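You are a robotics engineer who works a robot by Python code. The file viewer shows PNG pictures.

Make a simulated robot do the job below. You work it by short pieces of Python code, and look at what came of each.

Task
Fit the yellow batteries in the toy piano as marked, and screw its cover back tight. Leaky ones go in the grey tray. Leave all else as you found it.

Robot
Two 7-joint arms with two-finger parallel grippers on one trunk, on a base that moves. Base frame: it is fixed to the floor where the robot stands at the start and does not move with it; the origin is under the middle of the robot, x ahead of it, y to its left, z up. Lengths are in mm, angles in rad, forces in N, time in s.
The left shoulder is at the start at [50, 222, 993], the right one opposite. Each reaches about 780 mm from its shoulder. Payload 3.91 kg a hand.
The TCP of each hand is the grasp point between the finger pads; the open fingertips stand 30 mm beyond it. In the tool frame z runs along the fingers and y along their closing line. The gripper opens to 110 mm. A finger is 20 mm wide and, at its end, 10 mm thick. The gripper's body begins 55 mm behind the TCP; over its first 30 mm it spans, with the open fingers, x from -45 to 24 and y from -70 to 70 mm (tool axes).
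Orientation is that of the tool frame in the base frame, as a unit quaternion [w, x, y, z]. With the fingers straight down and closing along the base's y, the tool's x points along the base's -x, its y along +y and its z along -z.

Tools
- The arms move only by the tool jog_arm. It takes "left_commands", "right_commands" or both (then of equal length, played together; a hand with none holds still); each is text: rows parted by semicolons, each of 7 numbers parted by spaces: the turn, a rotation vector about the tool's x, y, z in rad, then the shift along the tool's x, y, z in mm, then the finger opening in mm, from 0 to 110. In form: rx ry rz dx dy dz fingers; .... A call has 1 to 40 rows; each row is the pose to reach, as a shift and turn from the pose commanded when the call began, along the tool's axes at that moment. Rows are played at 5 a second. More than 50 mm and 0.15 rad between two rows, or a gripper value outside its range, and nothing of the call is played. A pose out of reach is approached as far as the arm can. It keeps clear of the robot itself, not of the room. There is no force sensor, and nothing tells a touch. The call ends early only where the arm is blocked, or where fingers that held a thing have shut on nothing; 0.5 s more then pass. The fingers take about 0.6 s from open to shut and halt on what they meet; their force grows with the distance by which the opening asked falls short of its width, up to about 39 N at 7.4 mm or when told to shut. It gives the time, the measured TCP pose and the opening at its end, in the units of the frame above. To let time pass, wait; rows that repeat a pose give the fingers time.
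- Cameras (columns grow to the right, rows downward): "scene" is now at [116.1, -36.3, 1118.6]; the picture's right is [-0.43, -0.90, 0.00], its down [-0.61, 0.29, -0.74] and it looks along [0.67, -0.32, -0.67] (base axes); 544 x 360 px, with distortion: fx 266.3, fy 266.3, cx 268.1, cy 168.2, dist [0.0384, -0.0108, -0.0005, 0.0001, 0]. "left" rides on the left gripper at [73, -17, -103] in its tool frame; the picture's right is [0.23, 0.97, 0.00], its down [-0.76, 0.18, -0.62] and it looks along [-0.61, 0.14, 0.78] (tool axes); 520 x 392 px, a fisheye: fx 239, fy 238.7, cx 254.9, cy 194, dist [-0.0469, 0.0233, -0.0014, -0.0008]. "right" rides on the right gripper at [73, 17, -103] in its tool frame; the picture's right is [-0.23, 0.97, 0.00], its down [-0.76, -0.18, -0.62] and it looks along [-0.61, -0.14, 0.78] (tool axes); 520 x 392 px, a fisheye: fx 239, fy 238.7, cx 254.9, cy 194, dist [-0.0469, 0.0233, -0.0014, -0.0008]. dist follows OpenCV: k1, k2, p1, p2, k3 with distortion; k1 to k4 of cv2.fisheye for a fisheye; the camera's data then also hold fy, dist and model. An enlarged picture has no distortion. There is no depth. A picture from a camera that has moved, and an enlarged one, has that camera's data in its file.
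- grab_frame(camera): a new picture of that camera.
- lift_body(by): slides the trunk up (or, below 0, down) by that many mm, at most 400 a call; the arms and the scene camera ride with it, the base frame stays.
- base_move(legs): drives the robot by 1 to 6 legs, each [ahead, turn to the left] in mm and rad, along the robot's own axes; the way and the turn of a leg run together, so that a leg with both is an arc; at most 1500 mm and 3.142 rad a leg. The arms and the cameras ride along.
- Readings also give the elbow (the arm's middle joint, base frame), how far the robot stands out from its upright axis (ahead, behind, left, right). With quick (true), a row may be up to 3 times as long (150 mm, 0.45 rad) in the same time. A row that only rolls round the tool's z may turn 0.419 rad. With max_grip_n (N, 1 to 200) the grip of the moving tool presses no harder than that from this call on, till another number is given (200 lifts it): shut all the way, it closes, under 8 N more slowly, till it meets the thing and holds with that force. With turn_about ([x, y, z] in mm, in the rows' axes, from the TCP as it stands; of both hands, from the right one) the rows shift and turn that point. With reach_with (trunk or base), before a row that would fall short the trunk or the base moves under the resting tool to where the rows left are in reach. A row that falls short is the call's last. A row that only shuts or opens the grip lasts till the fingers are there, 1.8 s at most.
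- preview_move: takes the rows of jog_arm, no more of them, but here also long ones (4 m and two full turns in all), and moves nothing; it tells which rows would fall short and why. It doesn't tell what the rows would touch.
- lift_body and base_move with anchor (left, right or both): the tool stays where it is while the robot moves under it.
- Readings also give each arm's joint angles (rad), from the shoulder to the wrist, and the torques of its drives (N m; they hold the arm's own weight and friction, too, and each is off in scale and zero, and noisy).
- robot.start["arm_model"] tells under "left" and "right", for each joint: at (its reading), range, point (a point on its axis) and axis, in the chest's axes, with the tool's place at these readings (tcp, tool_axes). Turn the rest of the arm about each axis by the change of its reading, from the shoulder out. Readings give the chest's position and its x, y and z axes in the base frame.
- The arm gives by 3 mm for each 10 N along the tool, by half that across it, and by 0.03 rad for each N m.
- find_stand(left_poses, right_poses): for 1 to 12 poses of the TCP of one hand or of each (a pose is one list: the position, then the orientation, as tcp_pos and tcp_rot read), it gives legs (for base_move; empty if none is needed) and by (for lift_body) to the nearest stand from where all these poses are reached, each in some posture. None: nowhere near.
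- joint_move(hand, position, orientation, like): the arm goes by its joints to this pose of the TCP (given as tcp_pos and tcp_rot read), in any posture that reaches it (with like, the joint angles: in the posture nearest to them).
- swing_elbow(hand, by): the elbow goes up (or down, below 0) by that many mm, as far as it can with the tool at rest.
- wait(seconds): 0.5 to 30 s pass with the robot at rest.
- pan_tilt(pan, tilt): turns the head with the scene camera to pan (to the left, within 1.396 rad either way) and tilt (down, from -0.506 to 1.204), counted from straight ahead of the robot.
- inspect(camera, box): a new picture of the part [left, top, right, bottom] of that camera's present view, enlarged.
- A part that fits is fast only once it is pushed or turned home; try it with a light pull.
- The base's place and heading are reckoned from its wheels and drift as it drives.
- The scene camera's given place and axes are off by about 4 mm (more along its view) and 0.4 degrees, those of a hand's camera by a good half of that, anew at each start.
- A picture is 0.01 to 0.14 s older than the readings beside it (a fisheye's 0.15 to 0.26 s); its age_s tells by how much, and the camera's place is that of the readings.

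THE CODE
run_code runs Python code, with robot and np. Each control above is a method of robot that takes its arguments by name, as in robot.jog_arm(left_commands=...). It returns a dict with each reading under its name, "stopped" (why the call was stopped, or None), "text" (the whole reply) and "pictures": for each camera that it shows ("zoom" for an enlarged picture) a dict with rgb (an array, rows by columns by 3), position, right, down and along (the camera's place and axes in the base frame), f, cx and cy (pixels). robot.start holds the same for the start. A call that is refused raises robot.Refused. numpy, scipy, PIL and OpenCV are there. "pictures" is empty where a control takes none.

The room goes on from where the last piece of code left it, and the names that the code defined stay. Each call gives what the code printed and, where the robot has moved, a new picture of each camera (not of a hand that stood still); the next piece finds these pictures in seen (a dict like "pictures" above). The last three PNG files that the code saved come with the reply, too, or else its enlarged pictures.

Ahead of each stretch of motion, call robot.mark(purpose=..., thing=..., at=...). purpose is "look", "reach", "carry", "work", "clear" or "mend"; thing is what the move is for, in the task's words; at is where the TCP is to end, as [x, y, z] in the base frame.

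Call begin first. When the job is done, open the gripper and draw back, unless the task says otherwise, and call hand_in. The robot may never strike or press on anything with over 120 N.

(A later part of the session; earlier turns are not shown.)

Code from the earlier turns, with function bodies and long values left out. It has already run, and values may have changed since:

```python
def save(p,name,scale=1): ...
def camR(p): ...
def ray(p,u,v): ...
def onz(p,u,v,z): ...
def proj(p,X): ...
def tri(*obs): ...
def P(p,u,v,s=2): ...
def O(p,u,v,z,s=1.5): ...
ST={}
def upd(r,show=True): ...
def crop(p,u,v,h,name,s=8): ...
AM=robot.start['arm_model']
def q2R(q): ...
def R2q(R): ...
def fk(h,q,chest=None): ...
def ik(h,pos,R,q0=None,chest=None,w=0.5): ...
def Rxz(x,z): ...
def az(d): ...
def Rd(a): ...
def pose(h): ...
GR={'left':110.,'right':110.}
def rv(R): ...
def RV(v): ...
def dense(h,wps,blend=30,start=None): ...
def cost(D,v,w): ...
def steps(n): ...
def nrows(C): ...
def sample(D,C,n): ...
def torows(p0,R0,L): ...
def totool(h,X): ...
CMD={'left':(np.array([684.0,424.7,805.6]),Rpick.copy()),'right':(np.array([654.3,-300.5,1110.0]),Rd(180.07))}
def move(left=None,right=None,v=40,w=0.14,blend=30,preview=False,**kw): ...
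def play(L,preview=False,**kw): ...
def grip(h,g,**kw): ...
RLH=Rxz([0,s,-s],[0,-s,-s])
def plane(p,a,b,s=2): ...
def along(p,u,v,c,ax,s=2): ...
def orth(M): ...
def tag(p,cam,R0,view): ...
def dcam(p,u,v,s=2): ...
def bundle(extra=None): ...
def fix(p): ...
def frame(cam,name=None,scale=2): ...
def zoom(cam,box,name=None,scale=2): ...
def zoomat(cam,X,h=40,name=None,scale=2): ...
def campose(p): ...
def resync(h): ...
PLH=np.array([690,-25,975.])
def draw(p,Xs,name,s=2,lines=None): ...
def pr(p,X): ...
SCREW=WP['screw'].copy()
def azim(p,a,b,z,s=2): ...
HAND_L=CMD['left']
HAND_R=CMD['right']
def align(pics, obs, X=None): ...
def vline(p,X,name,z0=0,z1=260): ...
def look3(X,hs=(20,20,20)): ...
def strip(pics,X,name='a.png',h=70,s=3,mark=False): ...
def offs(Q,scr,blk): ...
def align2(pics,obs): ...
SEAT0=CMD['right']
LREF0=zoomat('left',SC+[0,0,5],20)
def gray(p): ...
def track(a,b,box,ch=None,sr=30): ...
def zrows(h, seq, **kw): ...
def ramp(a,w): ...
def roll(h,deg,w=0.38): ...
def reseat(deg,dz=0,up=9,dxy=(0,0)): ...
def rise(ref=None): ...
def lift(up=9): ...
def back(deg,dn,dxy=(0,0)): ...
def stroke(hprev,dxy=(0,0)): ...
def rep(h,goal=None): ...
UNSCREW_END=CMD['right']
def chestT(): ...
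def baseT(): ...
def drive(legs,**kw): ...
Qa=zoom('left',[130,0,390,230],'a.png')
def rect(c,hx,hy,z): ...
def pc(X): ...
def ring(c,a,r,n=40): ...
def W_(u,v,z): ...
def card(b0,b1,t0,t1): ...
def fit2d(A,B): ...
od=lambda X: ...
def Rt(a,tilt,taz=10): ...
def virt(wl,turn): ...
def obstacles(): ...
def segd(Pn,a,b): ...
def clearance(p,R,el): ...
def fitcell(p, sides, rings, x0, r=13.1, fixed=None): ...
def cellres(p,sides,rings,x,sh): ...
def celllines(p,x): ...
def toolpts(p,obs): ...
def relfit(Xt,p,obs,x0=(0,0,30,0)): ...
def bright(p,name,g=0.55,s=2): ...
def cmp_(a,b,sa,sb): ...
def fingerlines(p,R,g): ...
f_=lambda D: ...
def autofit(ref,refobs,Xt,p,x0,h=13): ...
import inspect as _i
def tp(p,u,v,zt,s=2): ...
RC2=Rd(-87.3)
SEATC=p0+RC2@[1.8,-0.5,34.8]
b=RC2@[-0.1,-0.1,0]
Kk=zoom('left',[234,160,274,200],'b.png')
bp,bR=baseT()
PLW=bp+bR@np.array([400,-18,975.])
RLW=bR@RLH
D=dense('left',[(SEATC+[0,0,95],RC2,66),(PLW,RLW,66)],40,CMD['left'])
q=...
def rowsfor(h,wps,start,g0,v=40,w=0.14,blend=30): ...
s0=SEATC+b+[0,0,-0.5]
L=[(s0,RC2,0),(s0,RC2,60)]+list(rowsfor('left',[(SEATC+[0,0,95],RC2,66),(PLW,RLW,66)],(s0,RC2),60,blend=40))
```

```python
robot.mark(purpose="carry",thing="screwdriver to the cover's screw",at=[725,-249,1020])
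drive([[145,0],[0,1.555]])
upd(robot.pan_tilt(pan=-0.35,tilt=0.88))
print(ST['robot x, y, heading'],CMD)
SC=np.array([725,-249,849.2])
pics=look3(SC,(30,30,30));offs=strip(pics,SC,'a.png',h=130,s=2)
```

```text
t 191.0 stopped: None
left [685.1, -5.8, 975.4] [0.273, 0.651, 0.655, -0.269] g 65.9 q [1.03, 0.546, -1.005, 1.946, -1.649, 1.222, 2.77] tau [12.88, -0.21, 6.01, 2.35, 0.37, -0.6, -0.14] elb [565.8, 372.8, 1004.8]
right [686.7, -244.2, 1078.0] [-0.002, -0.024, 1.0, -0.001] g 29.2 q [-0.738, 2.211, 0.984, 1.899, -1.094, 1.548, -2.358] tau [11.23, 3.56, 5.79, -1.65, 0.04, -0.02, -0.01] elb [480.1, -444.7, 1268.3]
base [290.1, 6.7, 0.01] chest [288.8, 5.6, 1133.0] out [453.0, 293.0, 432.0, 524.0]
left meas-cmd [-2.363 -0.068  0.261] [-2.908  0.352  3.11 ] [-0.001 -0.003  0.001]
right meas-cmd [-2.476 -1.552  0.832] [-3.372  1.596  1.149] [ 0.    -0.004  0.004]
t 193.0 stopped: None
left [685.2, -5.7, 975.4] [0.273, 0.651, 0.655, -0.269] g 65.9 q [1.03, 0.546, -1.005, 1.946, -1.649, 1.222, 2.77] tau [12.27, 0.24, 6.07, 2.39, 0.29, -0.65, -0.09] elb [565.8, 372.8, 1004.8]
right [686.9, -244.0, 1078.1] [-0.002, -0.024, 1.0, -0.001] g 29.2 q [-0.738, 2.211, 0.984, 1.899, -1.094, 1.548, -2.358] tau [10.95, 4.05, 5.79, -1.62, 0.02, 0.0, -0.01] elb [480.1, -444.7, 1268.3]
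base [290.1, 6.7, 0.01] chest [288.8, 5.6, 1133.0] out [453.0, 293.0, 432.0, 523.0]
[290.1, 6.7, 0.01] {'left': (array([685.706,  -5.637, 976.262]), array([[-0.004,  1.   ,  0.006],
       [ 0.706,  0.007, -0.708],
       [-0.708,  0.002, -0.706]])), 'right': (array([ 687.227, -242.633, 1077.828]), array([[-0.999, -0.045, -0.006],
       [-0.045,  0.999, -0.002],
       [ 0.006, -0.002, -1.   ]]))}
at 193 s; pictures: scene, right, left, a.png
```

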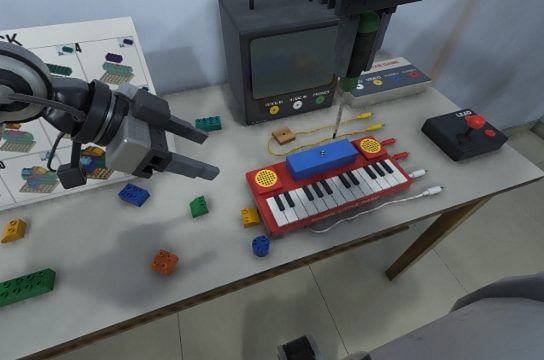

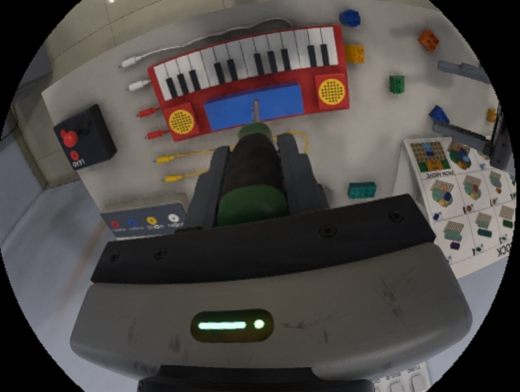

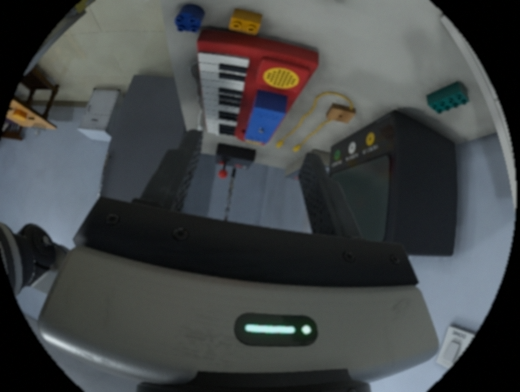

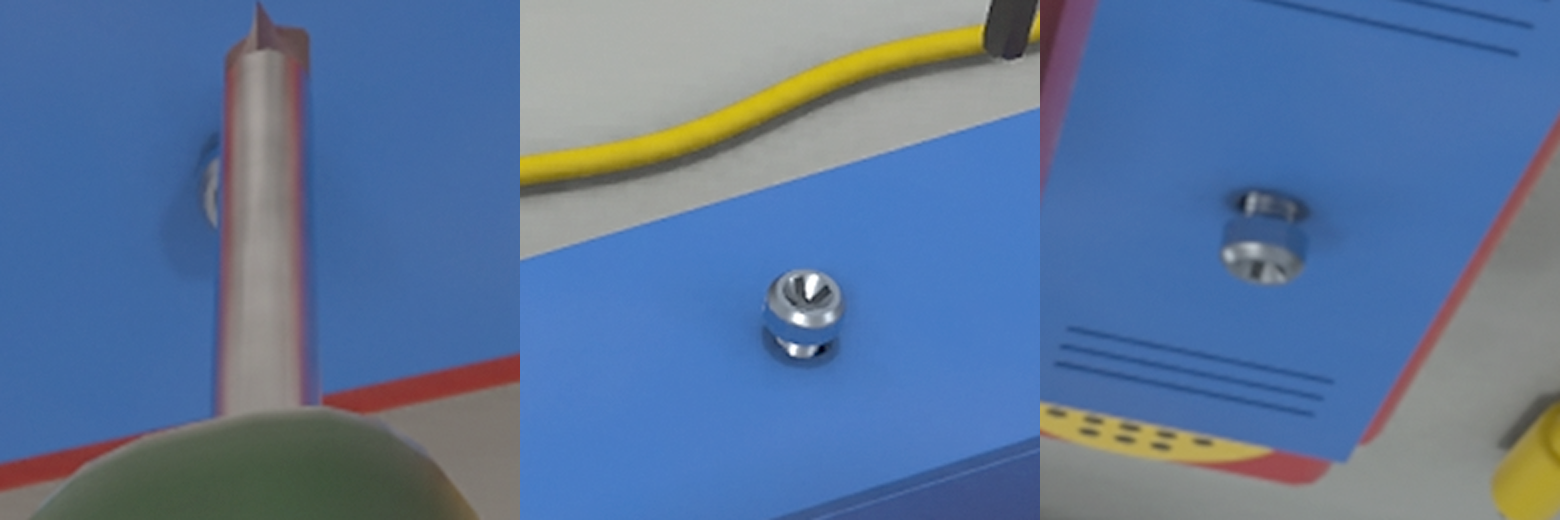

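```python
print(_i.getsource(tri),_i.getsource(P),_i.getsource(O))
print(O(offs[1],806,291,849.2,1),O(offs[2],1263,268,849.2,1))
print(SEAT0, SCREW)
z=zoom('right',[190,70,320,140],'b.png');Lr=z
z=zoomat('scene',SC,45,'c.png');Ls=z
```

```text
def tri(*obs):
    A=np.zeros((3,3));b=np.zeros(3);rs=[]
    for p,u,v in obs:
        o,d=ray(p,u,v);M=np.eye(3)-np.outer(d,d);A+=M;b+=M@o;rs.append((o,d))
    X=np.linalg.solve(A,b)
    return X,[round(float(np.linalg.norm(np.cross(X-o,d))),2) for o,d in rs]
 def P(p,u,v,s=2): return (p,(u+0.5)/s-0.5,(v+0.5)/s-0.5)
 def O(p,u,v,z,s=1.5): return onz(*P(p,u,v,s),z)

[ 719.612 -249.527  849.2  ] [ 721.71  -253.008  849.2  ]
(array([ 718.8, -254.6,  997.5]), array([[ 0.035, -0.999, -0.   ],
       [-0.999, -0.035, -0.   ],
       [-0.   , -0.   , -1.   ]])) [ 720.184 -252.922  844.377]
at 193 s; pictures: b.png, c.png
```

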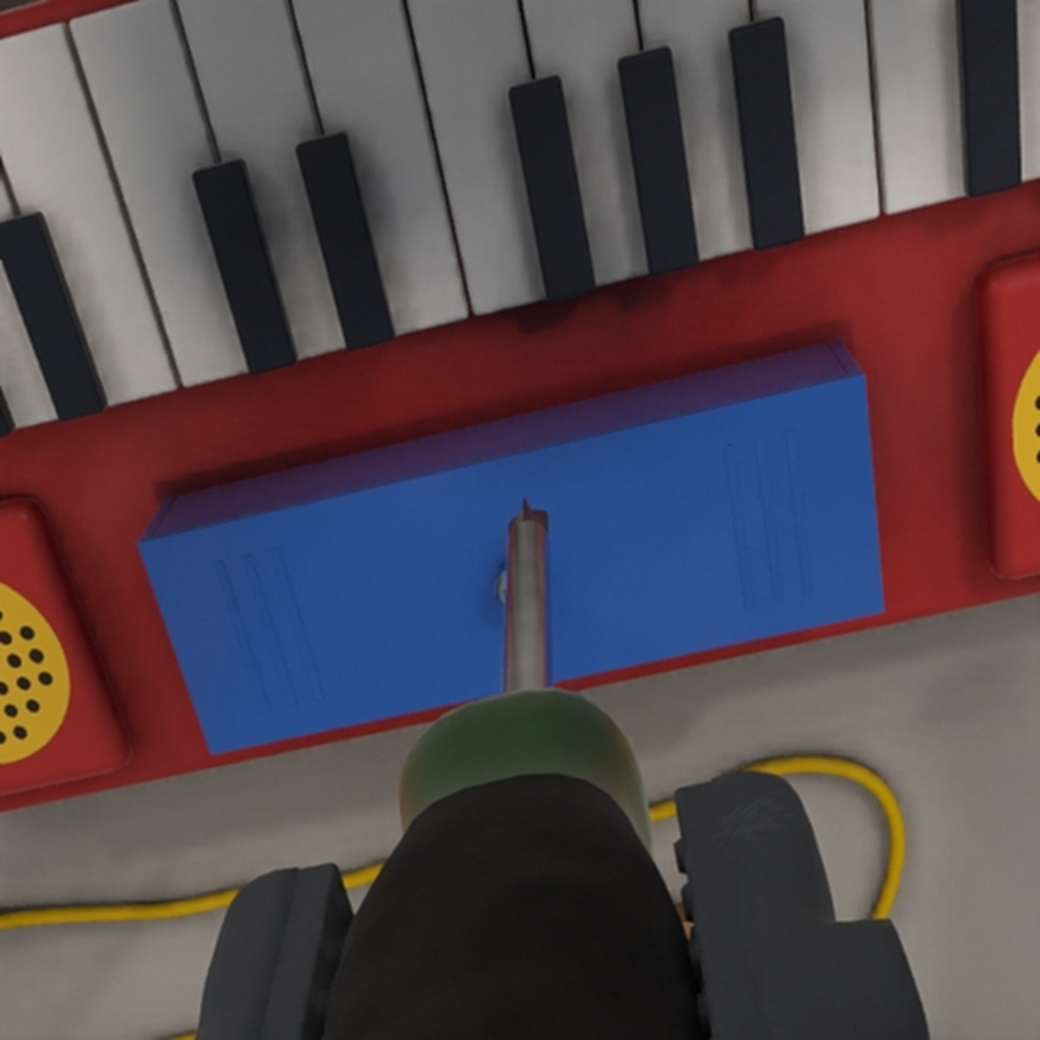

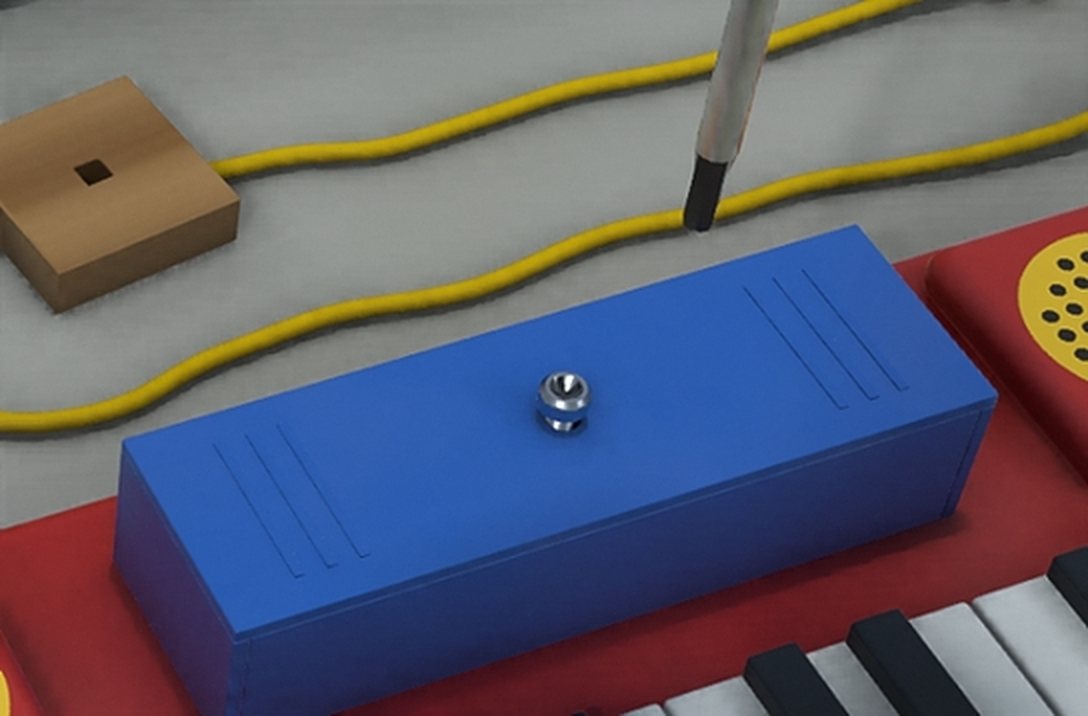

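```python
c=np.array([O(Lr,u,v,839.7,2) for u,v in[(139,542),(864,374),(885,610),(211,755)]]);print(c,c.mean(0),np.linalg.norm(c[1]-c[0]))
d=(c[0]+c[3]-c[1]-c[2]);print('yaw',np.degrees(np.arctan2(d[1],d[0])))
print(campose(Lr)[0],CMD['right'][0]+CMD['right'][1]@campose(Lr)[1].T@(c.mean(0)-campose(Lr)[0]))
c=np.array([O(Ls,u,v,839.7,2) for u,v in[(997,396),(235,636),(122,441),(857,225)]]);print(c,c.mean(0),np.linalg.norm(c[1]-c[0]))
d=(c[0]+c[3]-c[1]-c[2]);print('yaw',np.degrees(np.arctan2(d[1],d[0])))
print(O(Ls,566,384,849.2,2))
print(tri((offs[1],806,291),(offs[2],1263,268)))
# cross angle from Kk (slot ends at rim)
for u,v in[(491,655),(589,614),(432,577),(511,595)]: print(tp(Kk,u,v,-2.7))
```

```text
[[ 699.141 -323.226  839.7  ]
 [ 694.254 -178.289  839.7  ]
 [ 739.583 -176.417  839.7  ]
 [ 744.931 -322.137  839.7  ]] [ 719.477 -250.017  839.7  ] 145.01890485718616
yaw -87.98319795711454
[ 686.025 -240.938 1078.329] [ 720.486 -251.711  839.172]
[[ 700.459 -324.475  839.7  ]
 [ 695.091 -179.19   839.7  ]
 [ 740.885 -177.88   839.7  ]
 [ 745.819 -323.299  839.7  ]] [ 720.564 -251.211  839.7  ] 145.3840597140031
yaw -87.97032765368586
[ 720.175 -249.965  849.2  ]
(array([ 720.514, -249.808,  849.722]), [1.05, 1.05])
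[-2.704  0.857 -2.7  ]
[-0.357  3.604 -2.7  ]
[-0.039 -1.702 -2.7  ]
[-0.174  0.953 -2.7  ]
at 193 s; pictures: none, as the robot has not moved
```

```python
SC=np.array([720.4,-250.0,849.4]);RS=Rd(-180)
robot.mark(purpose="reach",thing="cover screw (with the screwdriver)",at=[719.8,-251.7,1000.5])
move(right=[([719.8,-251.7,1030],RS),([719.8,-251.7,1011],RS)],v=22,blend=15)
pics=look3(SC);offs=strip(pics,SC+[0,0,3],'a.png',h=85,s=3)
```

```text
rows 5 t 194.4 stopped None
right [ 719.8 -251.2 1010.1] z [-0.004 -0.004 -1.   ] xaz 180.0 g 29.2 
  q [-0.883, 2.248, 0.899, 1.834, -1.197, 1.379, -2.37] tau [12.36, 3.76, 5.9, -1.11, -0.01, -0.02, 0.04] elb [504.3, -432.7, 1251.2] chest [288.9, 5.7, 1133.0]
  err [ 0.   0.5 -0.9] [-0.004  0.004 -0.   ]
at 194 s; pictures: scene, right, a.png
```

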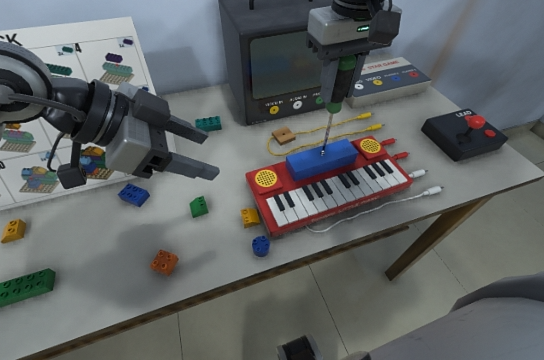

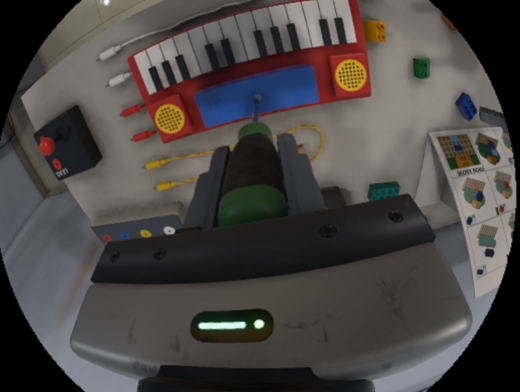

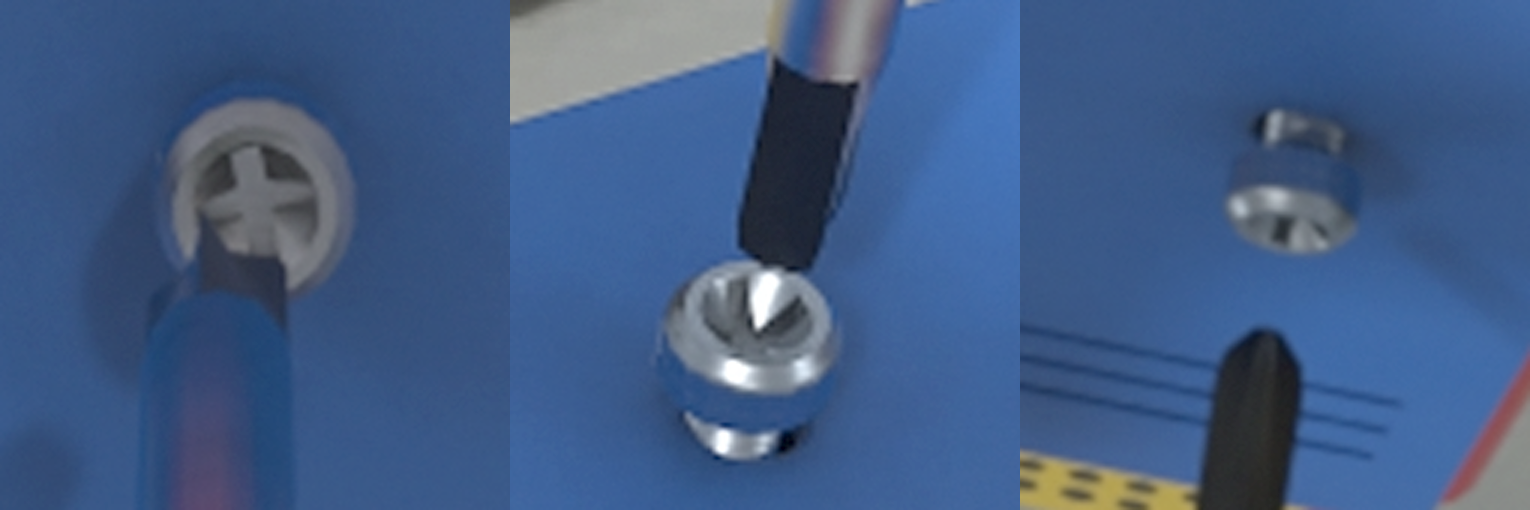

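```python
def axoff(offs,scr,shaft):
    A=[];b=[]
    for p,s,t in zip(offs,scr,shaft):
        if s is None: continue
        o,d=ray(p,*s);X=o+d*np.linalg.norm(SC-o);o,e=ray(p,*t);n=np.cross(e,[0,0,1.]);n/=np.linalg.norm(n)
        A.append(n[:2]);b.append(n@(X-o))
    A=np.array(A);b=np.array(b);x=np.linalg.lstsq(A,b,rcond=None)[0];print('move by',x,'res',A@x-b,A,b);return x
x=axoff(offs,[(255,210),(756,310),(1291,230)],[(219,320),(818,72),(1259,380)])
print(tri((offs[1],779,262),(offs[2],1265,328)),tri((offs[1],756,310),(offs[2],1291,230)))
```

```text
move by [0.151 1.076] res [ 0.477 -0.622  0.263] [[-0.224 -0.975]
 [-0.59  -0.808]
 [-0.99  -0.142]] [-1.56  -0.336 -0.565]
(array([ 718.951, -248.984,  856.509]), [1.97, 1.97]) (array([ 720.452, -249.747,  849.877]), [1.01, 1.01])
at 194 s; pictures: none, as the robot has not moved
```

```python
LREF1=zoomat('left',SC,20,'b.png')
d=np.array([0.35,1.25])
zrows('right',[(0,[*d,-2]),(0,[*d,-5]),(0,[*d,-7.5]),(0,[*d,-10])])
pics=look3(SC);offs=strip(pics,SC+[0,0,3],'a.png',h=85,s=3)
LREF2=zoomat('left',SC,20,'c.png');print(proj(frame('left'),SC))
```

```text
rows 4 t 195.4 stopped None
right [ 719.7 -251.9 1004.2] z [ 0.002 -0.002 -1.   ] xaz 179.9 g 29.2 
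  q [-0.892, 2.244, 0.89, 1.847, -1.211, 1.358, -2.361] tau [9.26, 4.21, 4.61, -1.01, 0.16, -0.36, 0.02] elb [507.3, -436.5, 1249.4] chest [288.4, 5.6, 1133.1]
  err [-0.45 -1.45  3.2 ] [-0.002 -0.002 -0.002]
[[261.471 131.473]]
at 195 s; pictures: scene, right, b.png, a.png, c.png
```

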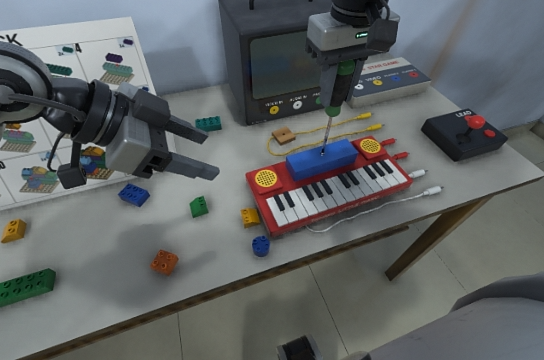

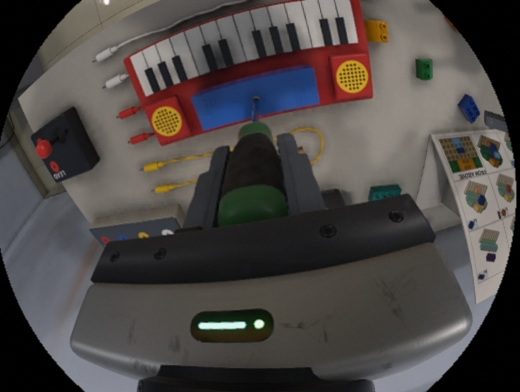

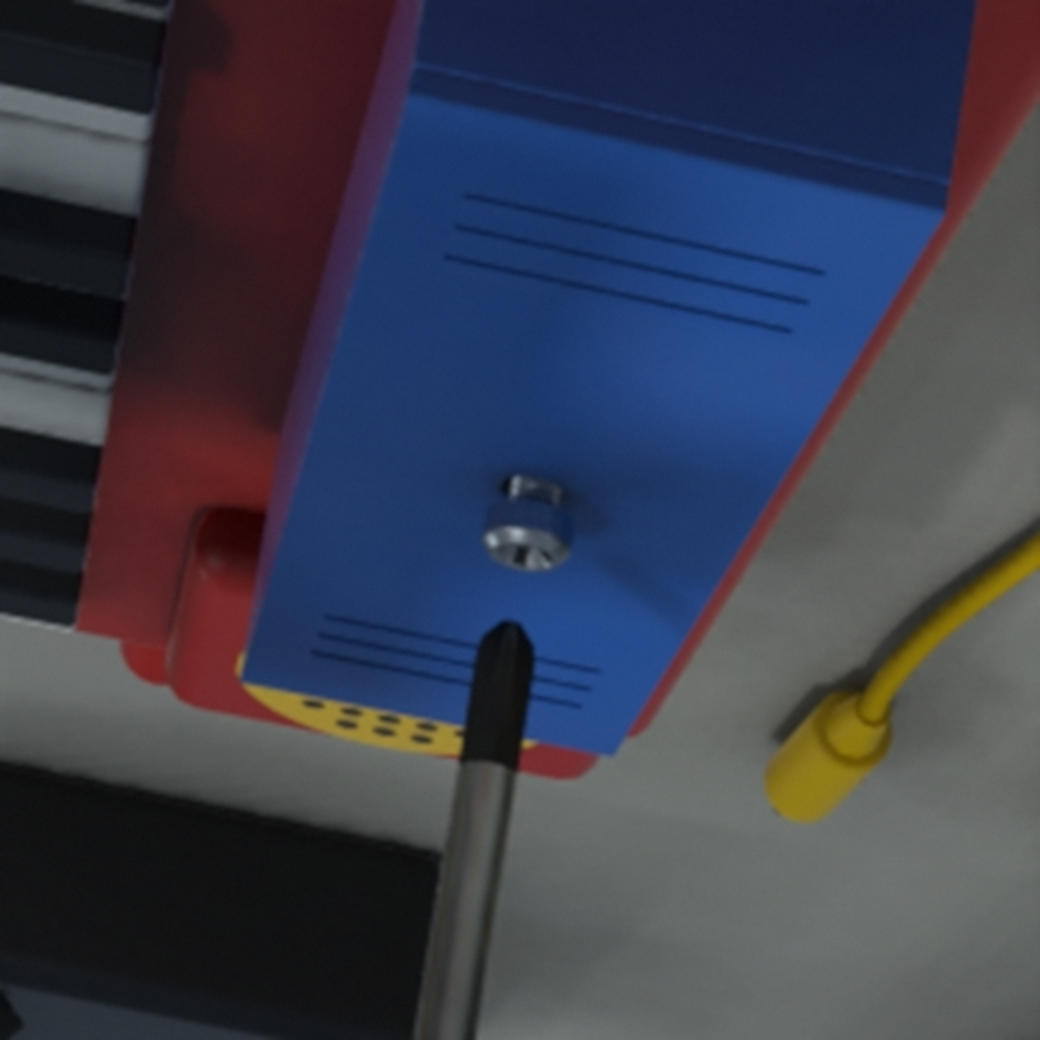

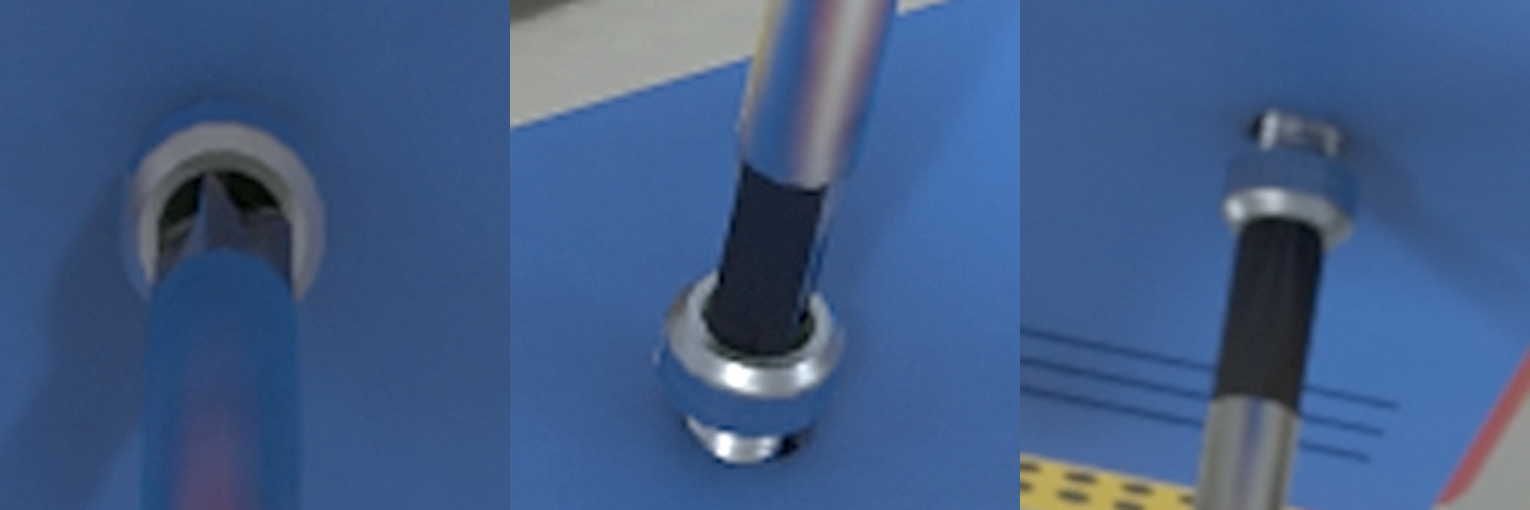

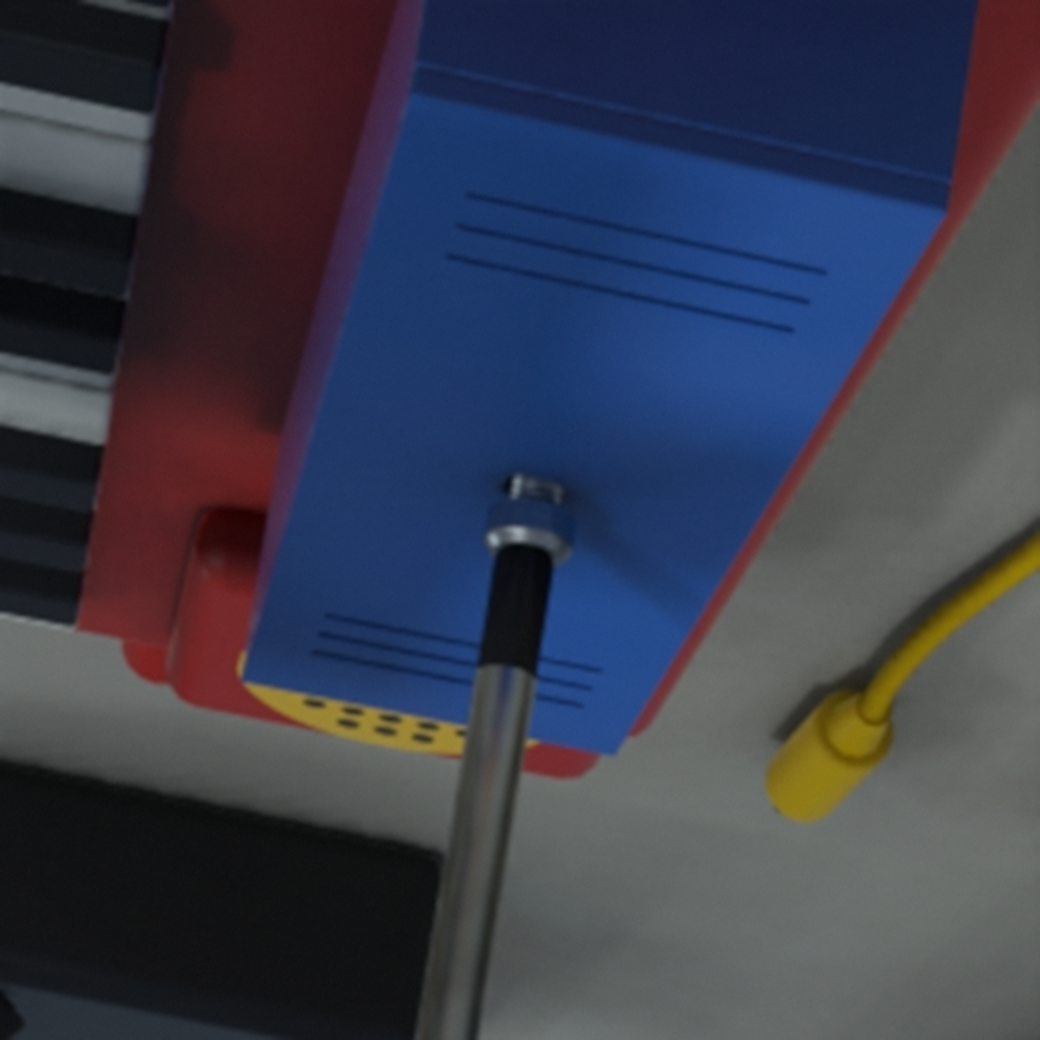

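```python
LBOX=[241,111,281,151];LREF2=zoom('left',LBOX)
def sink():
    global LNOW
    ref=LREF2;b=LNOW=zoom('left',LBOX)
    g=[track(ref,b,bx,sr=14)[0] for bx in[(215,88,255,140),(380,122,422,172),(150,300,190,335),(280,326,308,360)]]
    hd,sc=track(ref,b,(240,254,290,274),0,32);bk,s2=track(ref,b,(238,322,268,346),None,60)
    d=hd-(0.43*(g[0]+g[1])/2+0.57*(g[2]+g[3])/2);up=(proj(ref,SC+[0,0,1])-proj(ref,SC))[0]
    pn=track(ref,b,(30,240,125,345),None,14)[0];tb=track(ref,b,(375,335,455,420),None,14)[0]
    print('grooves',np.round(g,1).tolist(),'piano',pn.round(1),'plug',tb.round(1),round(sc,2),round(s2,2),'RISE mm %.2f side %.2f  unseated %.2f'%(d@up/(up@up),(d[0]*up[1]-d[1]*up[0])/(up@up),(bk-hd)@up/(up@up)));return d@up/(up@up),(bk-hd)@up/(up@up)
sink()
robot.mark(purpose="work",thing="cover screw (tighten)",at=list(CMD['right'][0]+[0,0,-3.2]))
def stroke(deg,dz,w=0.38):
    A=ramp(np.radians(deg),w);zrows('right',[(a,[0,0,dz*a/A[-1]]) for a in A])
stroke(-270,-0.6,0.3)
sink()
pics=look3(SC);offs=strip(pics,SC+[0,0,3],'a.png',h=85,s=3)
save(np.hstack([LREF0['rgb'][180:400,160:380],LNOW['rgb'][180:400,160:380]]),'b.png',3)
```

```text
grooves [[-0.1, -0.0], [-0.0, -0.0], [0.0, 0.0], [0.1, 0.0]] piano [-0.  0.] plug [-0.  0.] 1.0 1.0 RISE mm -0.00 side -0.00  unseated 0.00
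rows 18 t 199.4 stopped None
right [ 721.3 -250.4 1003.7] z [ 0.006 -0.006 -1.   ] xaz -90.0 g 29.2 
  q [-0.703, 2.388, 0.6, 1.847, -1.045, 1.182, 2.265] tau [10.51, 3.85, 4.14, -1.17, 0.07, -0.36, 0.01] elb [501.3, -408.3, 1290.4] chest [288.4, 6.7, 1133.1]
  err [1.15 0.05 3.3 ] [-0.006 -0.006 -0.   ]
grooves [[1.4, 0.8], [1.4, 0.7], [1.1, 0.3], [0.6, 0.2]] piano [1.1 0.3] plug [0.7 0.1] 0.99 0.99 RISE mm -0.60 side 0.04  unseated -0.02
at 199 s; pictures: scene, right, a.png, b.png
```

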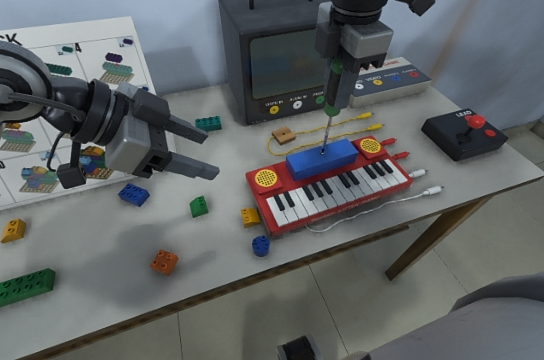

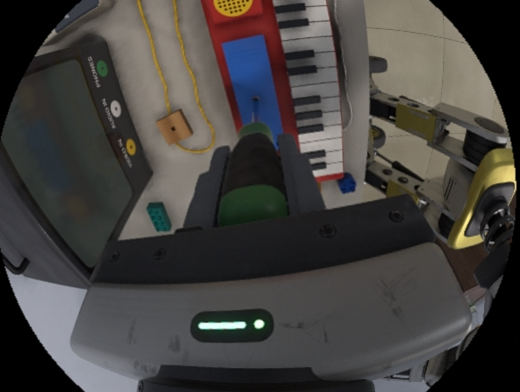

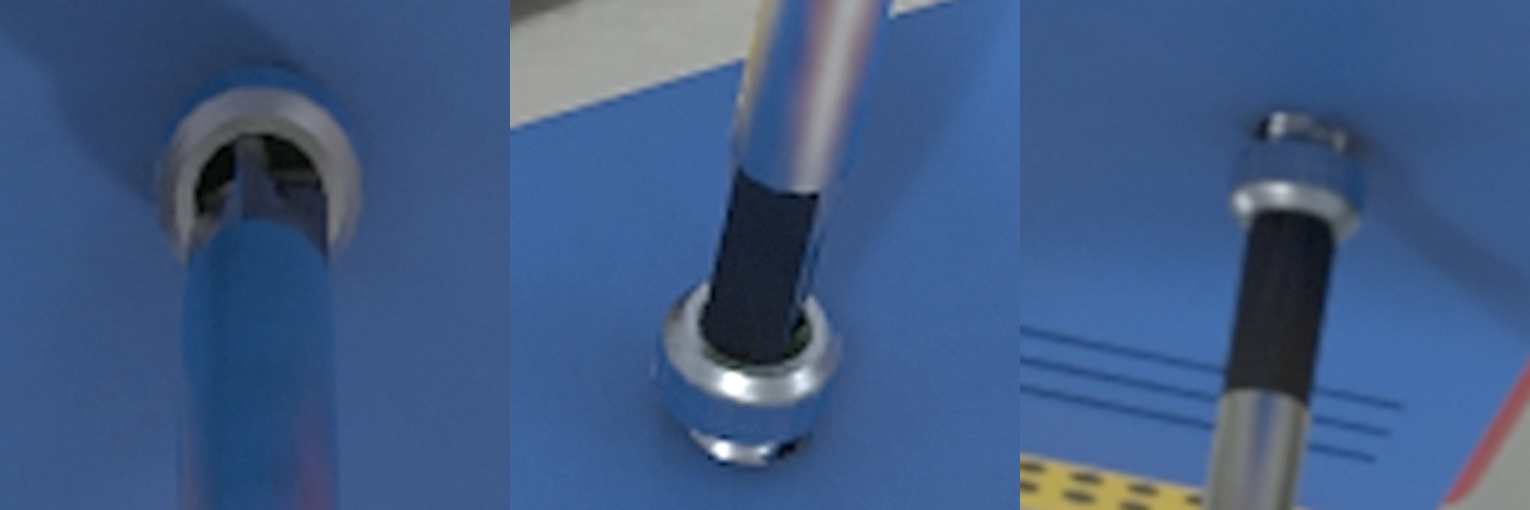

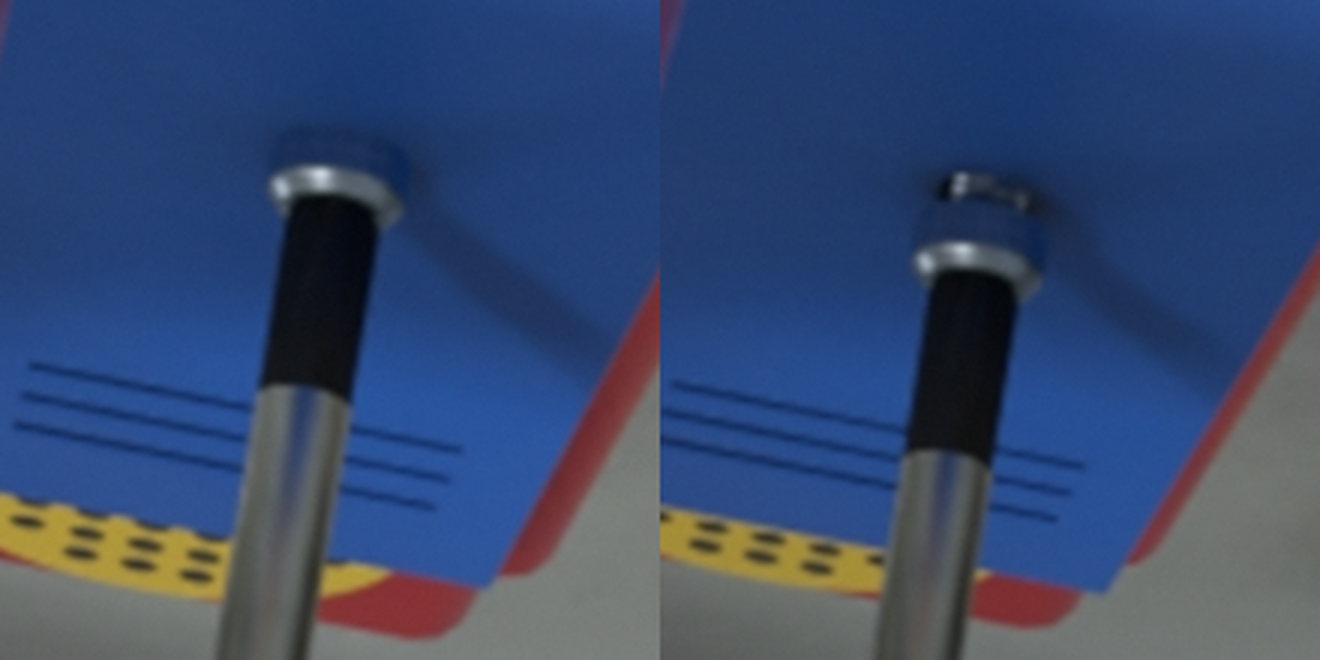

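```python
for k in range(3):
    reseat(270,0,9)
    r_,u_=sink()
    if abs(u_)>0.35: print('not seated');break
    stroke(-270,-0.6)
    r2,u_=sink()
    if abs(r2-r_+0.6)>0.15 or abs(u_)>0.35: print('unexpected');break
pics=look3(SC);offs=strip(pics,SC+[0,0,3],'a.png',h=85,s=3)
```

```text
rows 18 t 203.1 stopped None
right [ 720.9 -249.9 1003.7] z [ 0.002 -0.006 -1.   ] xaz -179.9 g 29.2 
  q [-0.873, 2.262, 0.859, 1.847, -1.199, 1.339, -2.365] tau [9.42, 3.79, 4.09, -1.03, -0.03, -0.34, 0.04] elb [507.3, -431.9, 1252.5] chest [288.8, 6.9, 1133.5]
  err [0.75 0.55 3.3 ] [-0.006 -0.002  0.002]
grooves [[-0.9, -1.9], [-0.3, -1.8], [0.3, -1.3], [-0.4, -1.4]] piano [-0.2 -1.2] plug [-0.4 -1.1] 0.98 1.0 RISE mm -0.60 side 0.01  unseated 1.12
not seated
at 203 s; pictures: scene, right, a.png
```

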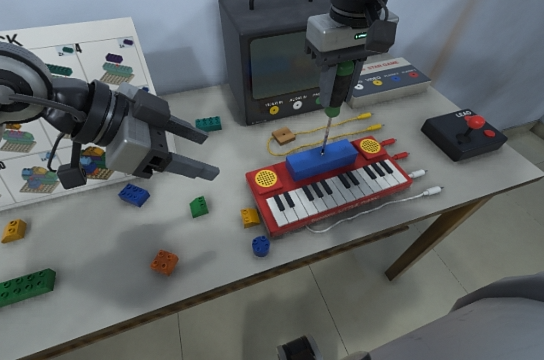

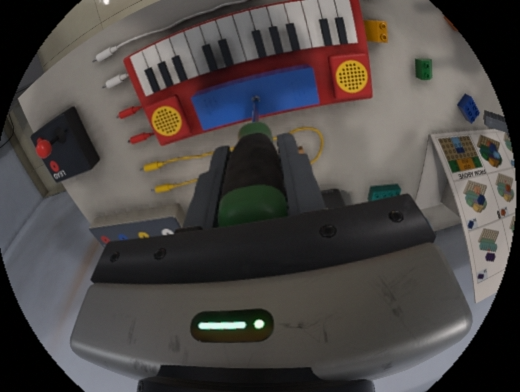

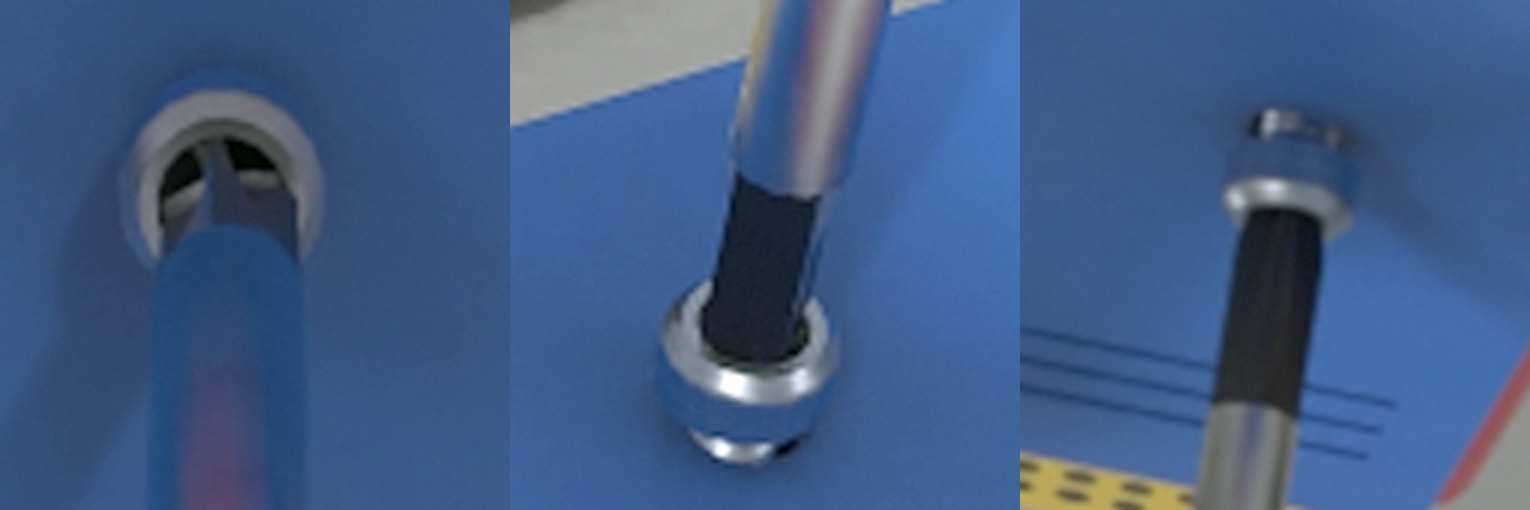

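```python
sink();print(LNOW.get('age_s'))
pics=look3(SC);offs=strip(pics,SC+[0,0,3],'a.png',h=85,s=3)
```

```text
grooves [[-0.8, -1.9], [-0.3, -1.8], [0.2, -1.4], [-0.4, -1.4]] piano [-0.2 -1.2] plug [-0.4 -1.1] 0.98 1.0 RISE mm -0.60 side 0.01  unseated 1.12
0.188
at 203 s; pictures: a.png
```

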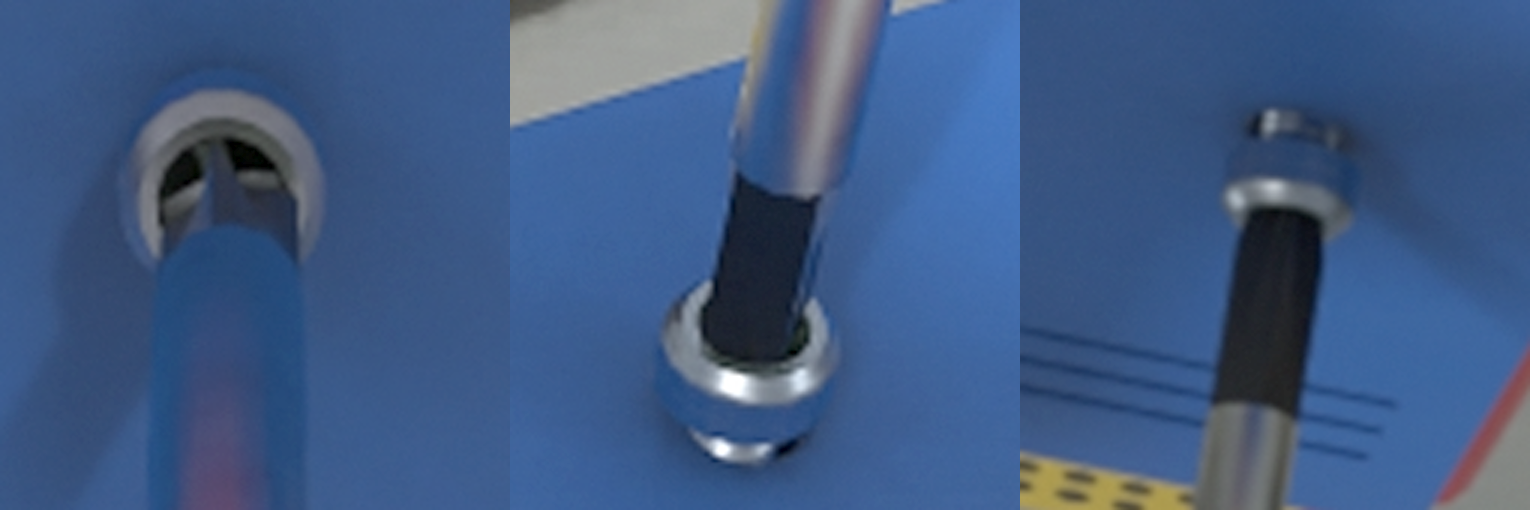

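```python
r_=-0.6
for k in range(3):
    if k:
        reseat(270,0,9)
        e=pose('right')[0][2]-CMD['right'][0][2]
        if e>4.4: print('not seated?',e);break
    stroke(-270,-0.6)
    r2,u_=sink()
    if abs(r2-r_+0.6)>0.15 or abs(u_)>0.35: print('unexpected');break
    r_=r2
pics=look3(SC);offs=strip(pics,SC+[0,0,3],'a.png',h=85,s=3)
```

```text
rows 14 t 206.3 stopped None
right [ 719.2 -253.1 1003.3] z [ 0.003 -0.006 -1.   ] xaz -89.8 g 29.2 
  q [-0.7, 2.393, 0.588, 1.847, -1.038, 1.171, 2.258] tau [9.74, 3.16, 3.74, -1.05, 0.09, -0.41, 0.03] elb [501.3, -408.9, 1294.4] chest [288.7, 6.8, 1133.3]
  err [-0.95 -2.65  3.5 ] [-0.006 -0.003  0.003]
grooves [[1.3, -1.0], [1.2, -1.2], [1.4, -1.1], [1.0, -1.2]] piano [ 1. -1.] plug [ 0.6 -1.2] 0.99 0.99 RISE mm -1.20 side -0.00  unseated 0.06
rows 18 t 210.3 stopped None
right [ 720.5 -250.1 1002.8] z [ 0.002 -0.01  -1.   ] xaz -179.9 g 29.2 
  q [-0.892, 2.257, 0.881, 1.847, -1.211, 1.353, -2.356] tau [10.13, 3.65, 4.85, -1.0, 0.33, -0.3, -0.05] elb [507.9, -435.3, 1250.7] chest [288.9, 6.9, 1133.4]
  err [0.35 0.35 3.  ] [-0.01  -0.002  0.002]
rows 14 t 213.5 stopped None
right [ 720.6 -252.7 1001.2] z [ 0.001 -0.007 -1.   ] xaz -89.8 g 29.2 
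  q [-0.719, 2.379, 0.613, 1.843, -1.056, 1.187, 2.264] tau [9.53, 3.97, 3.92, -0.81, 0.28, -0.38, 0.03] elb [502.1, -412.2, 1289.3] chest [288.8, 7.0, 1133.7]
  err [ 0.45 -2.25  2.  ] [-0.007 -0.001  0.003]
grooves [[0.7, -1.7], [1.2, -1.7], [1.3, -1.2], [1.2, -1.3]] piano [ 1. -1.] plug [ 0.8 -1. ] 0.99 0.99 RISE mm -1.78 side 0.03  unseated 0.04
rows 18 t 217.3 stopped None
right [ 718.9 -251.  1002.9] z [ 0.002 -0.006 -1.   ] xaz -180.0 g 29.2 
  q [-0.895, 2.251, 0.883, 1.847, -1.213, 1.351, -2.36] tau [9.41, 3.79, 4.54, -0.87, 0.28, -0.16, -0.04] elb [507.3, -434.2, 1250.3] chest [288.6, 6.9, 1133.9]
  err [-1.25 -0.55  3.7 ] [-0.006 -0.002 -0.   ]
rows 14 t 220.4 stopped None
right [ 721.3 -249.2 1001.9] z [ 0.001 -0.013 -1.   ] xaz -89.8 g 29.2 
  q [-0.703, 2.402, 0.59, 1.845, -1.038, 1.173, 2.262] tau [9.44, 3.36, 3.84, -0.81, 0.47, -0.17, 0.04] elb [502.7, -406.0, 1295.2] chest [289.0, 6.6, 1132.1]
  err [1.15 1.25 3.3 ] [-0.013 -0.001  0.003]
grooves [[0.5, 0.2], [0.6, 0.2], [0.9, 0.2], [0.6, 0.1]] piano [0.6 0.1] plug [0.4 0.1] 0.99 0.98 RISE mm -2.37 side 0.05  unseated 0.06
at 220 s; pictures: scene, right, a.png
```

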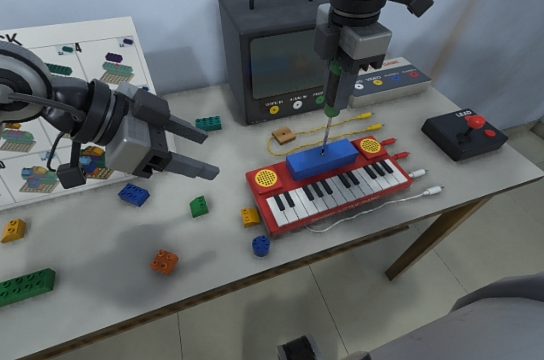

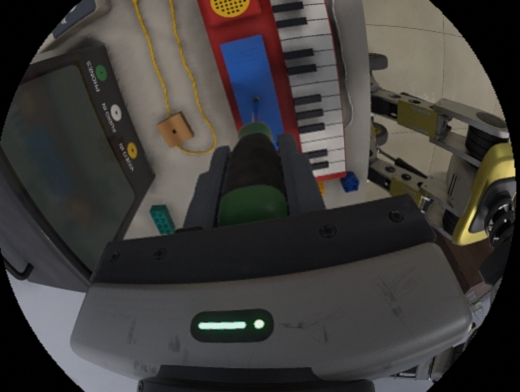

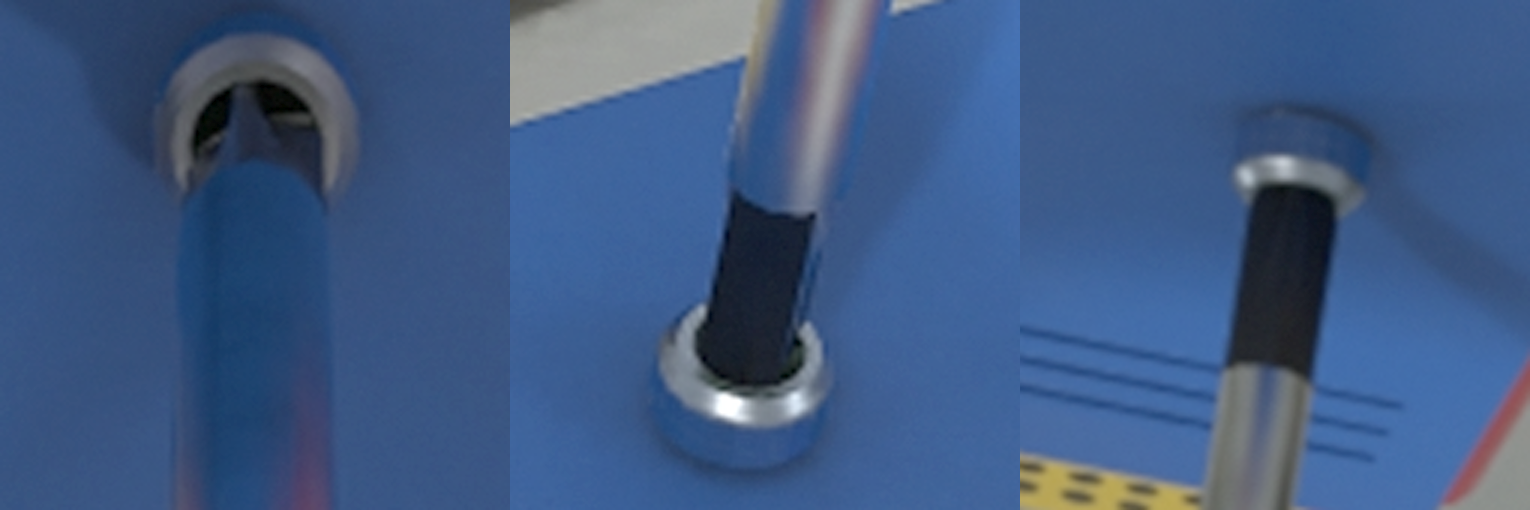

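```python
reseat(270,0,9)
e=pose('right')[0][2]-CMD['right'][0][2];print(e)
if e<4.6:
    stroke(-180,-0.6,0.34)
    r2,u_=sink()
    if abs(r2+2.78)<0.1 and abs(u_)<0.3 and abs(ST['right_joint torques'][6])<0.15:
        stroke(-90,-0.5,0.25);r2,u_=sink()
pics=look3(SC);offs=strip(pics,SC+[0,0,1],'a.png',h=85,s=3)
H0=zoom('right',[190,70,320,230],'b.png')
```

```text
rows 18 t 224.4 stopped None
right [ 720.2 -250.3 1000.8] z [ 0.004 -0.008 -1.   ] xaz -179.9 g 29.2 
  q [-0.873, 2.262, 0.852, 1.848, -1.201, 1.332, -2.367] tau [8.77, 3.88, 4.61, -0.77, 0.46, -0.28, -0.04] elb [505.2, -432.2, 1248.7] chest [287.0, 5.9, 1133.1]
  err [0.05 0.15 2.2 ] [-0.008 -0.004  0.002]
2.2000000000000455
rows 11 t 227.0 stopped None
right [ 721.2 -251.5 1000.9] z [ 0.002 -0.006 -1.   ] xaz 0.3 g 29.2 
  q [-0.726, 2.372, 0.628, 1.847, -1.066, 1.194, 0.7] tau [10.23, 3.52, 4.42, -1.01, 0.19, -0.31, 0.05] elb [500.9, -414.9, 1290.1] chest [288.2, 5.6, 1132.4]
  err [ 1.05 -1.05  2.9 ] [-0.006 -0.002  0.006]
grooves [[0.5, 0.7], [0.6, 0.7], [0.9, 0.8], [0.6, 0.7]] piano [0.4 0.7] plug [0.4 0.5] 0.99 0.98 RISE mm -2.76 side -0.00  unseated -0.02
rows 8 t 229.0 stopped None
right [ 720.3 -252.  1001.8] z [ 0.001 -0.007 -1.   ] xaz -89.9 g 29.2 
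  q [-0.702, 2.402, 0.579, 1.841, -1.03, 1.162, 2.251] tau [8.74, 4.08, 3.95, -0.96, 0.26, -0.25, 0.05] elb [500.2, -407.4, 1298.8] chest [287.2, 6.0, 1133.8]
  err [ 0.15 -1.55  4.3 ] [-0.007 -0.001  0.001]
grooves [[2.4, -0.4], [1.5, -0.8], [2.2, -0.4], [1.2, -0.7]] piano [ 1.3 -0.5] plug [ 0.9 -0.7] 0.99 0.98 RISE mm -2.98 side -0.03  unseated 0.03
at 229 s; pictures: scene, a.png, b.png
```

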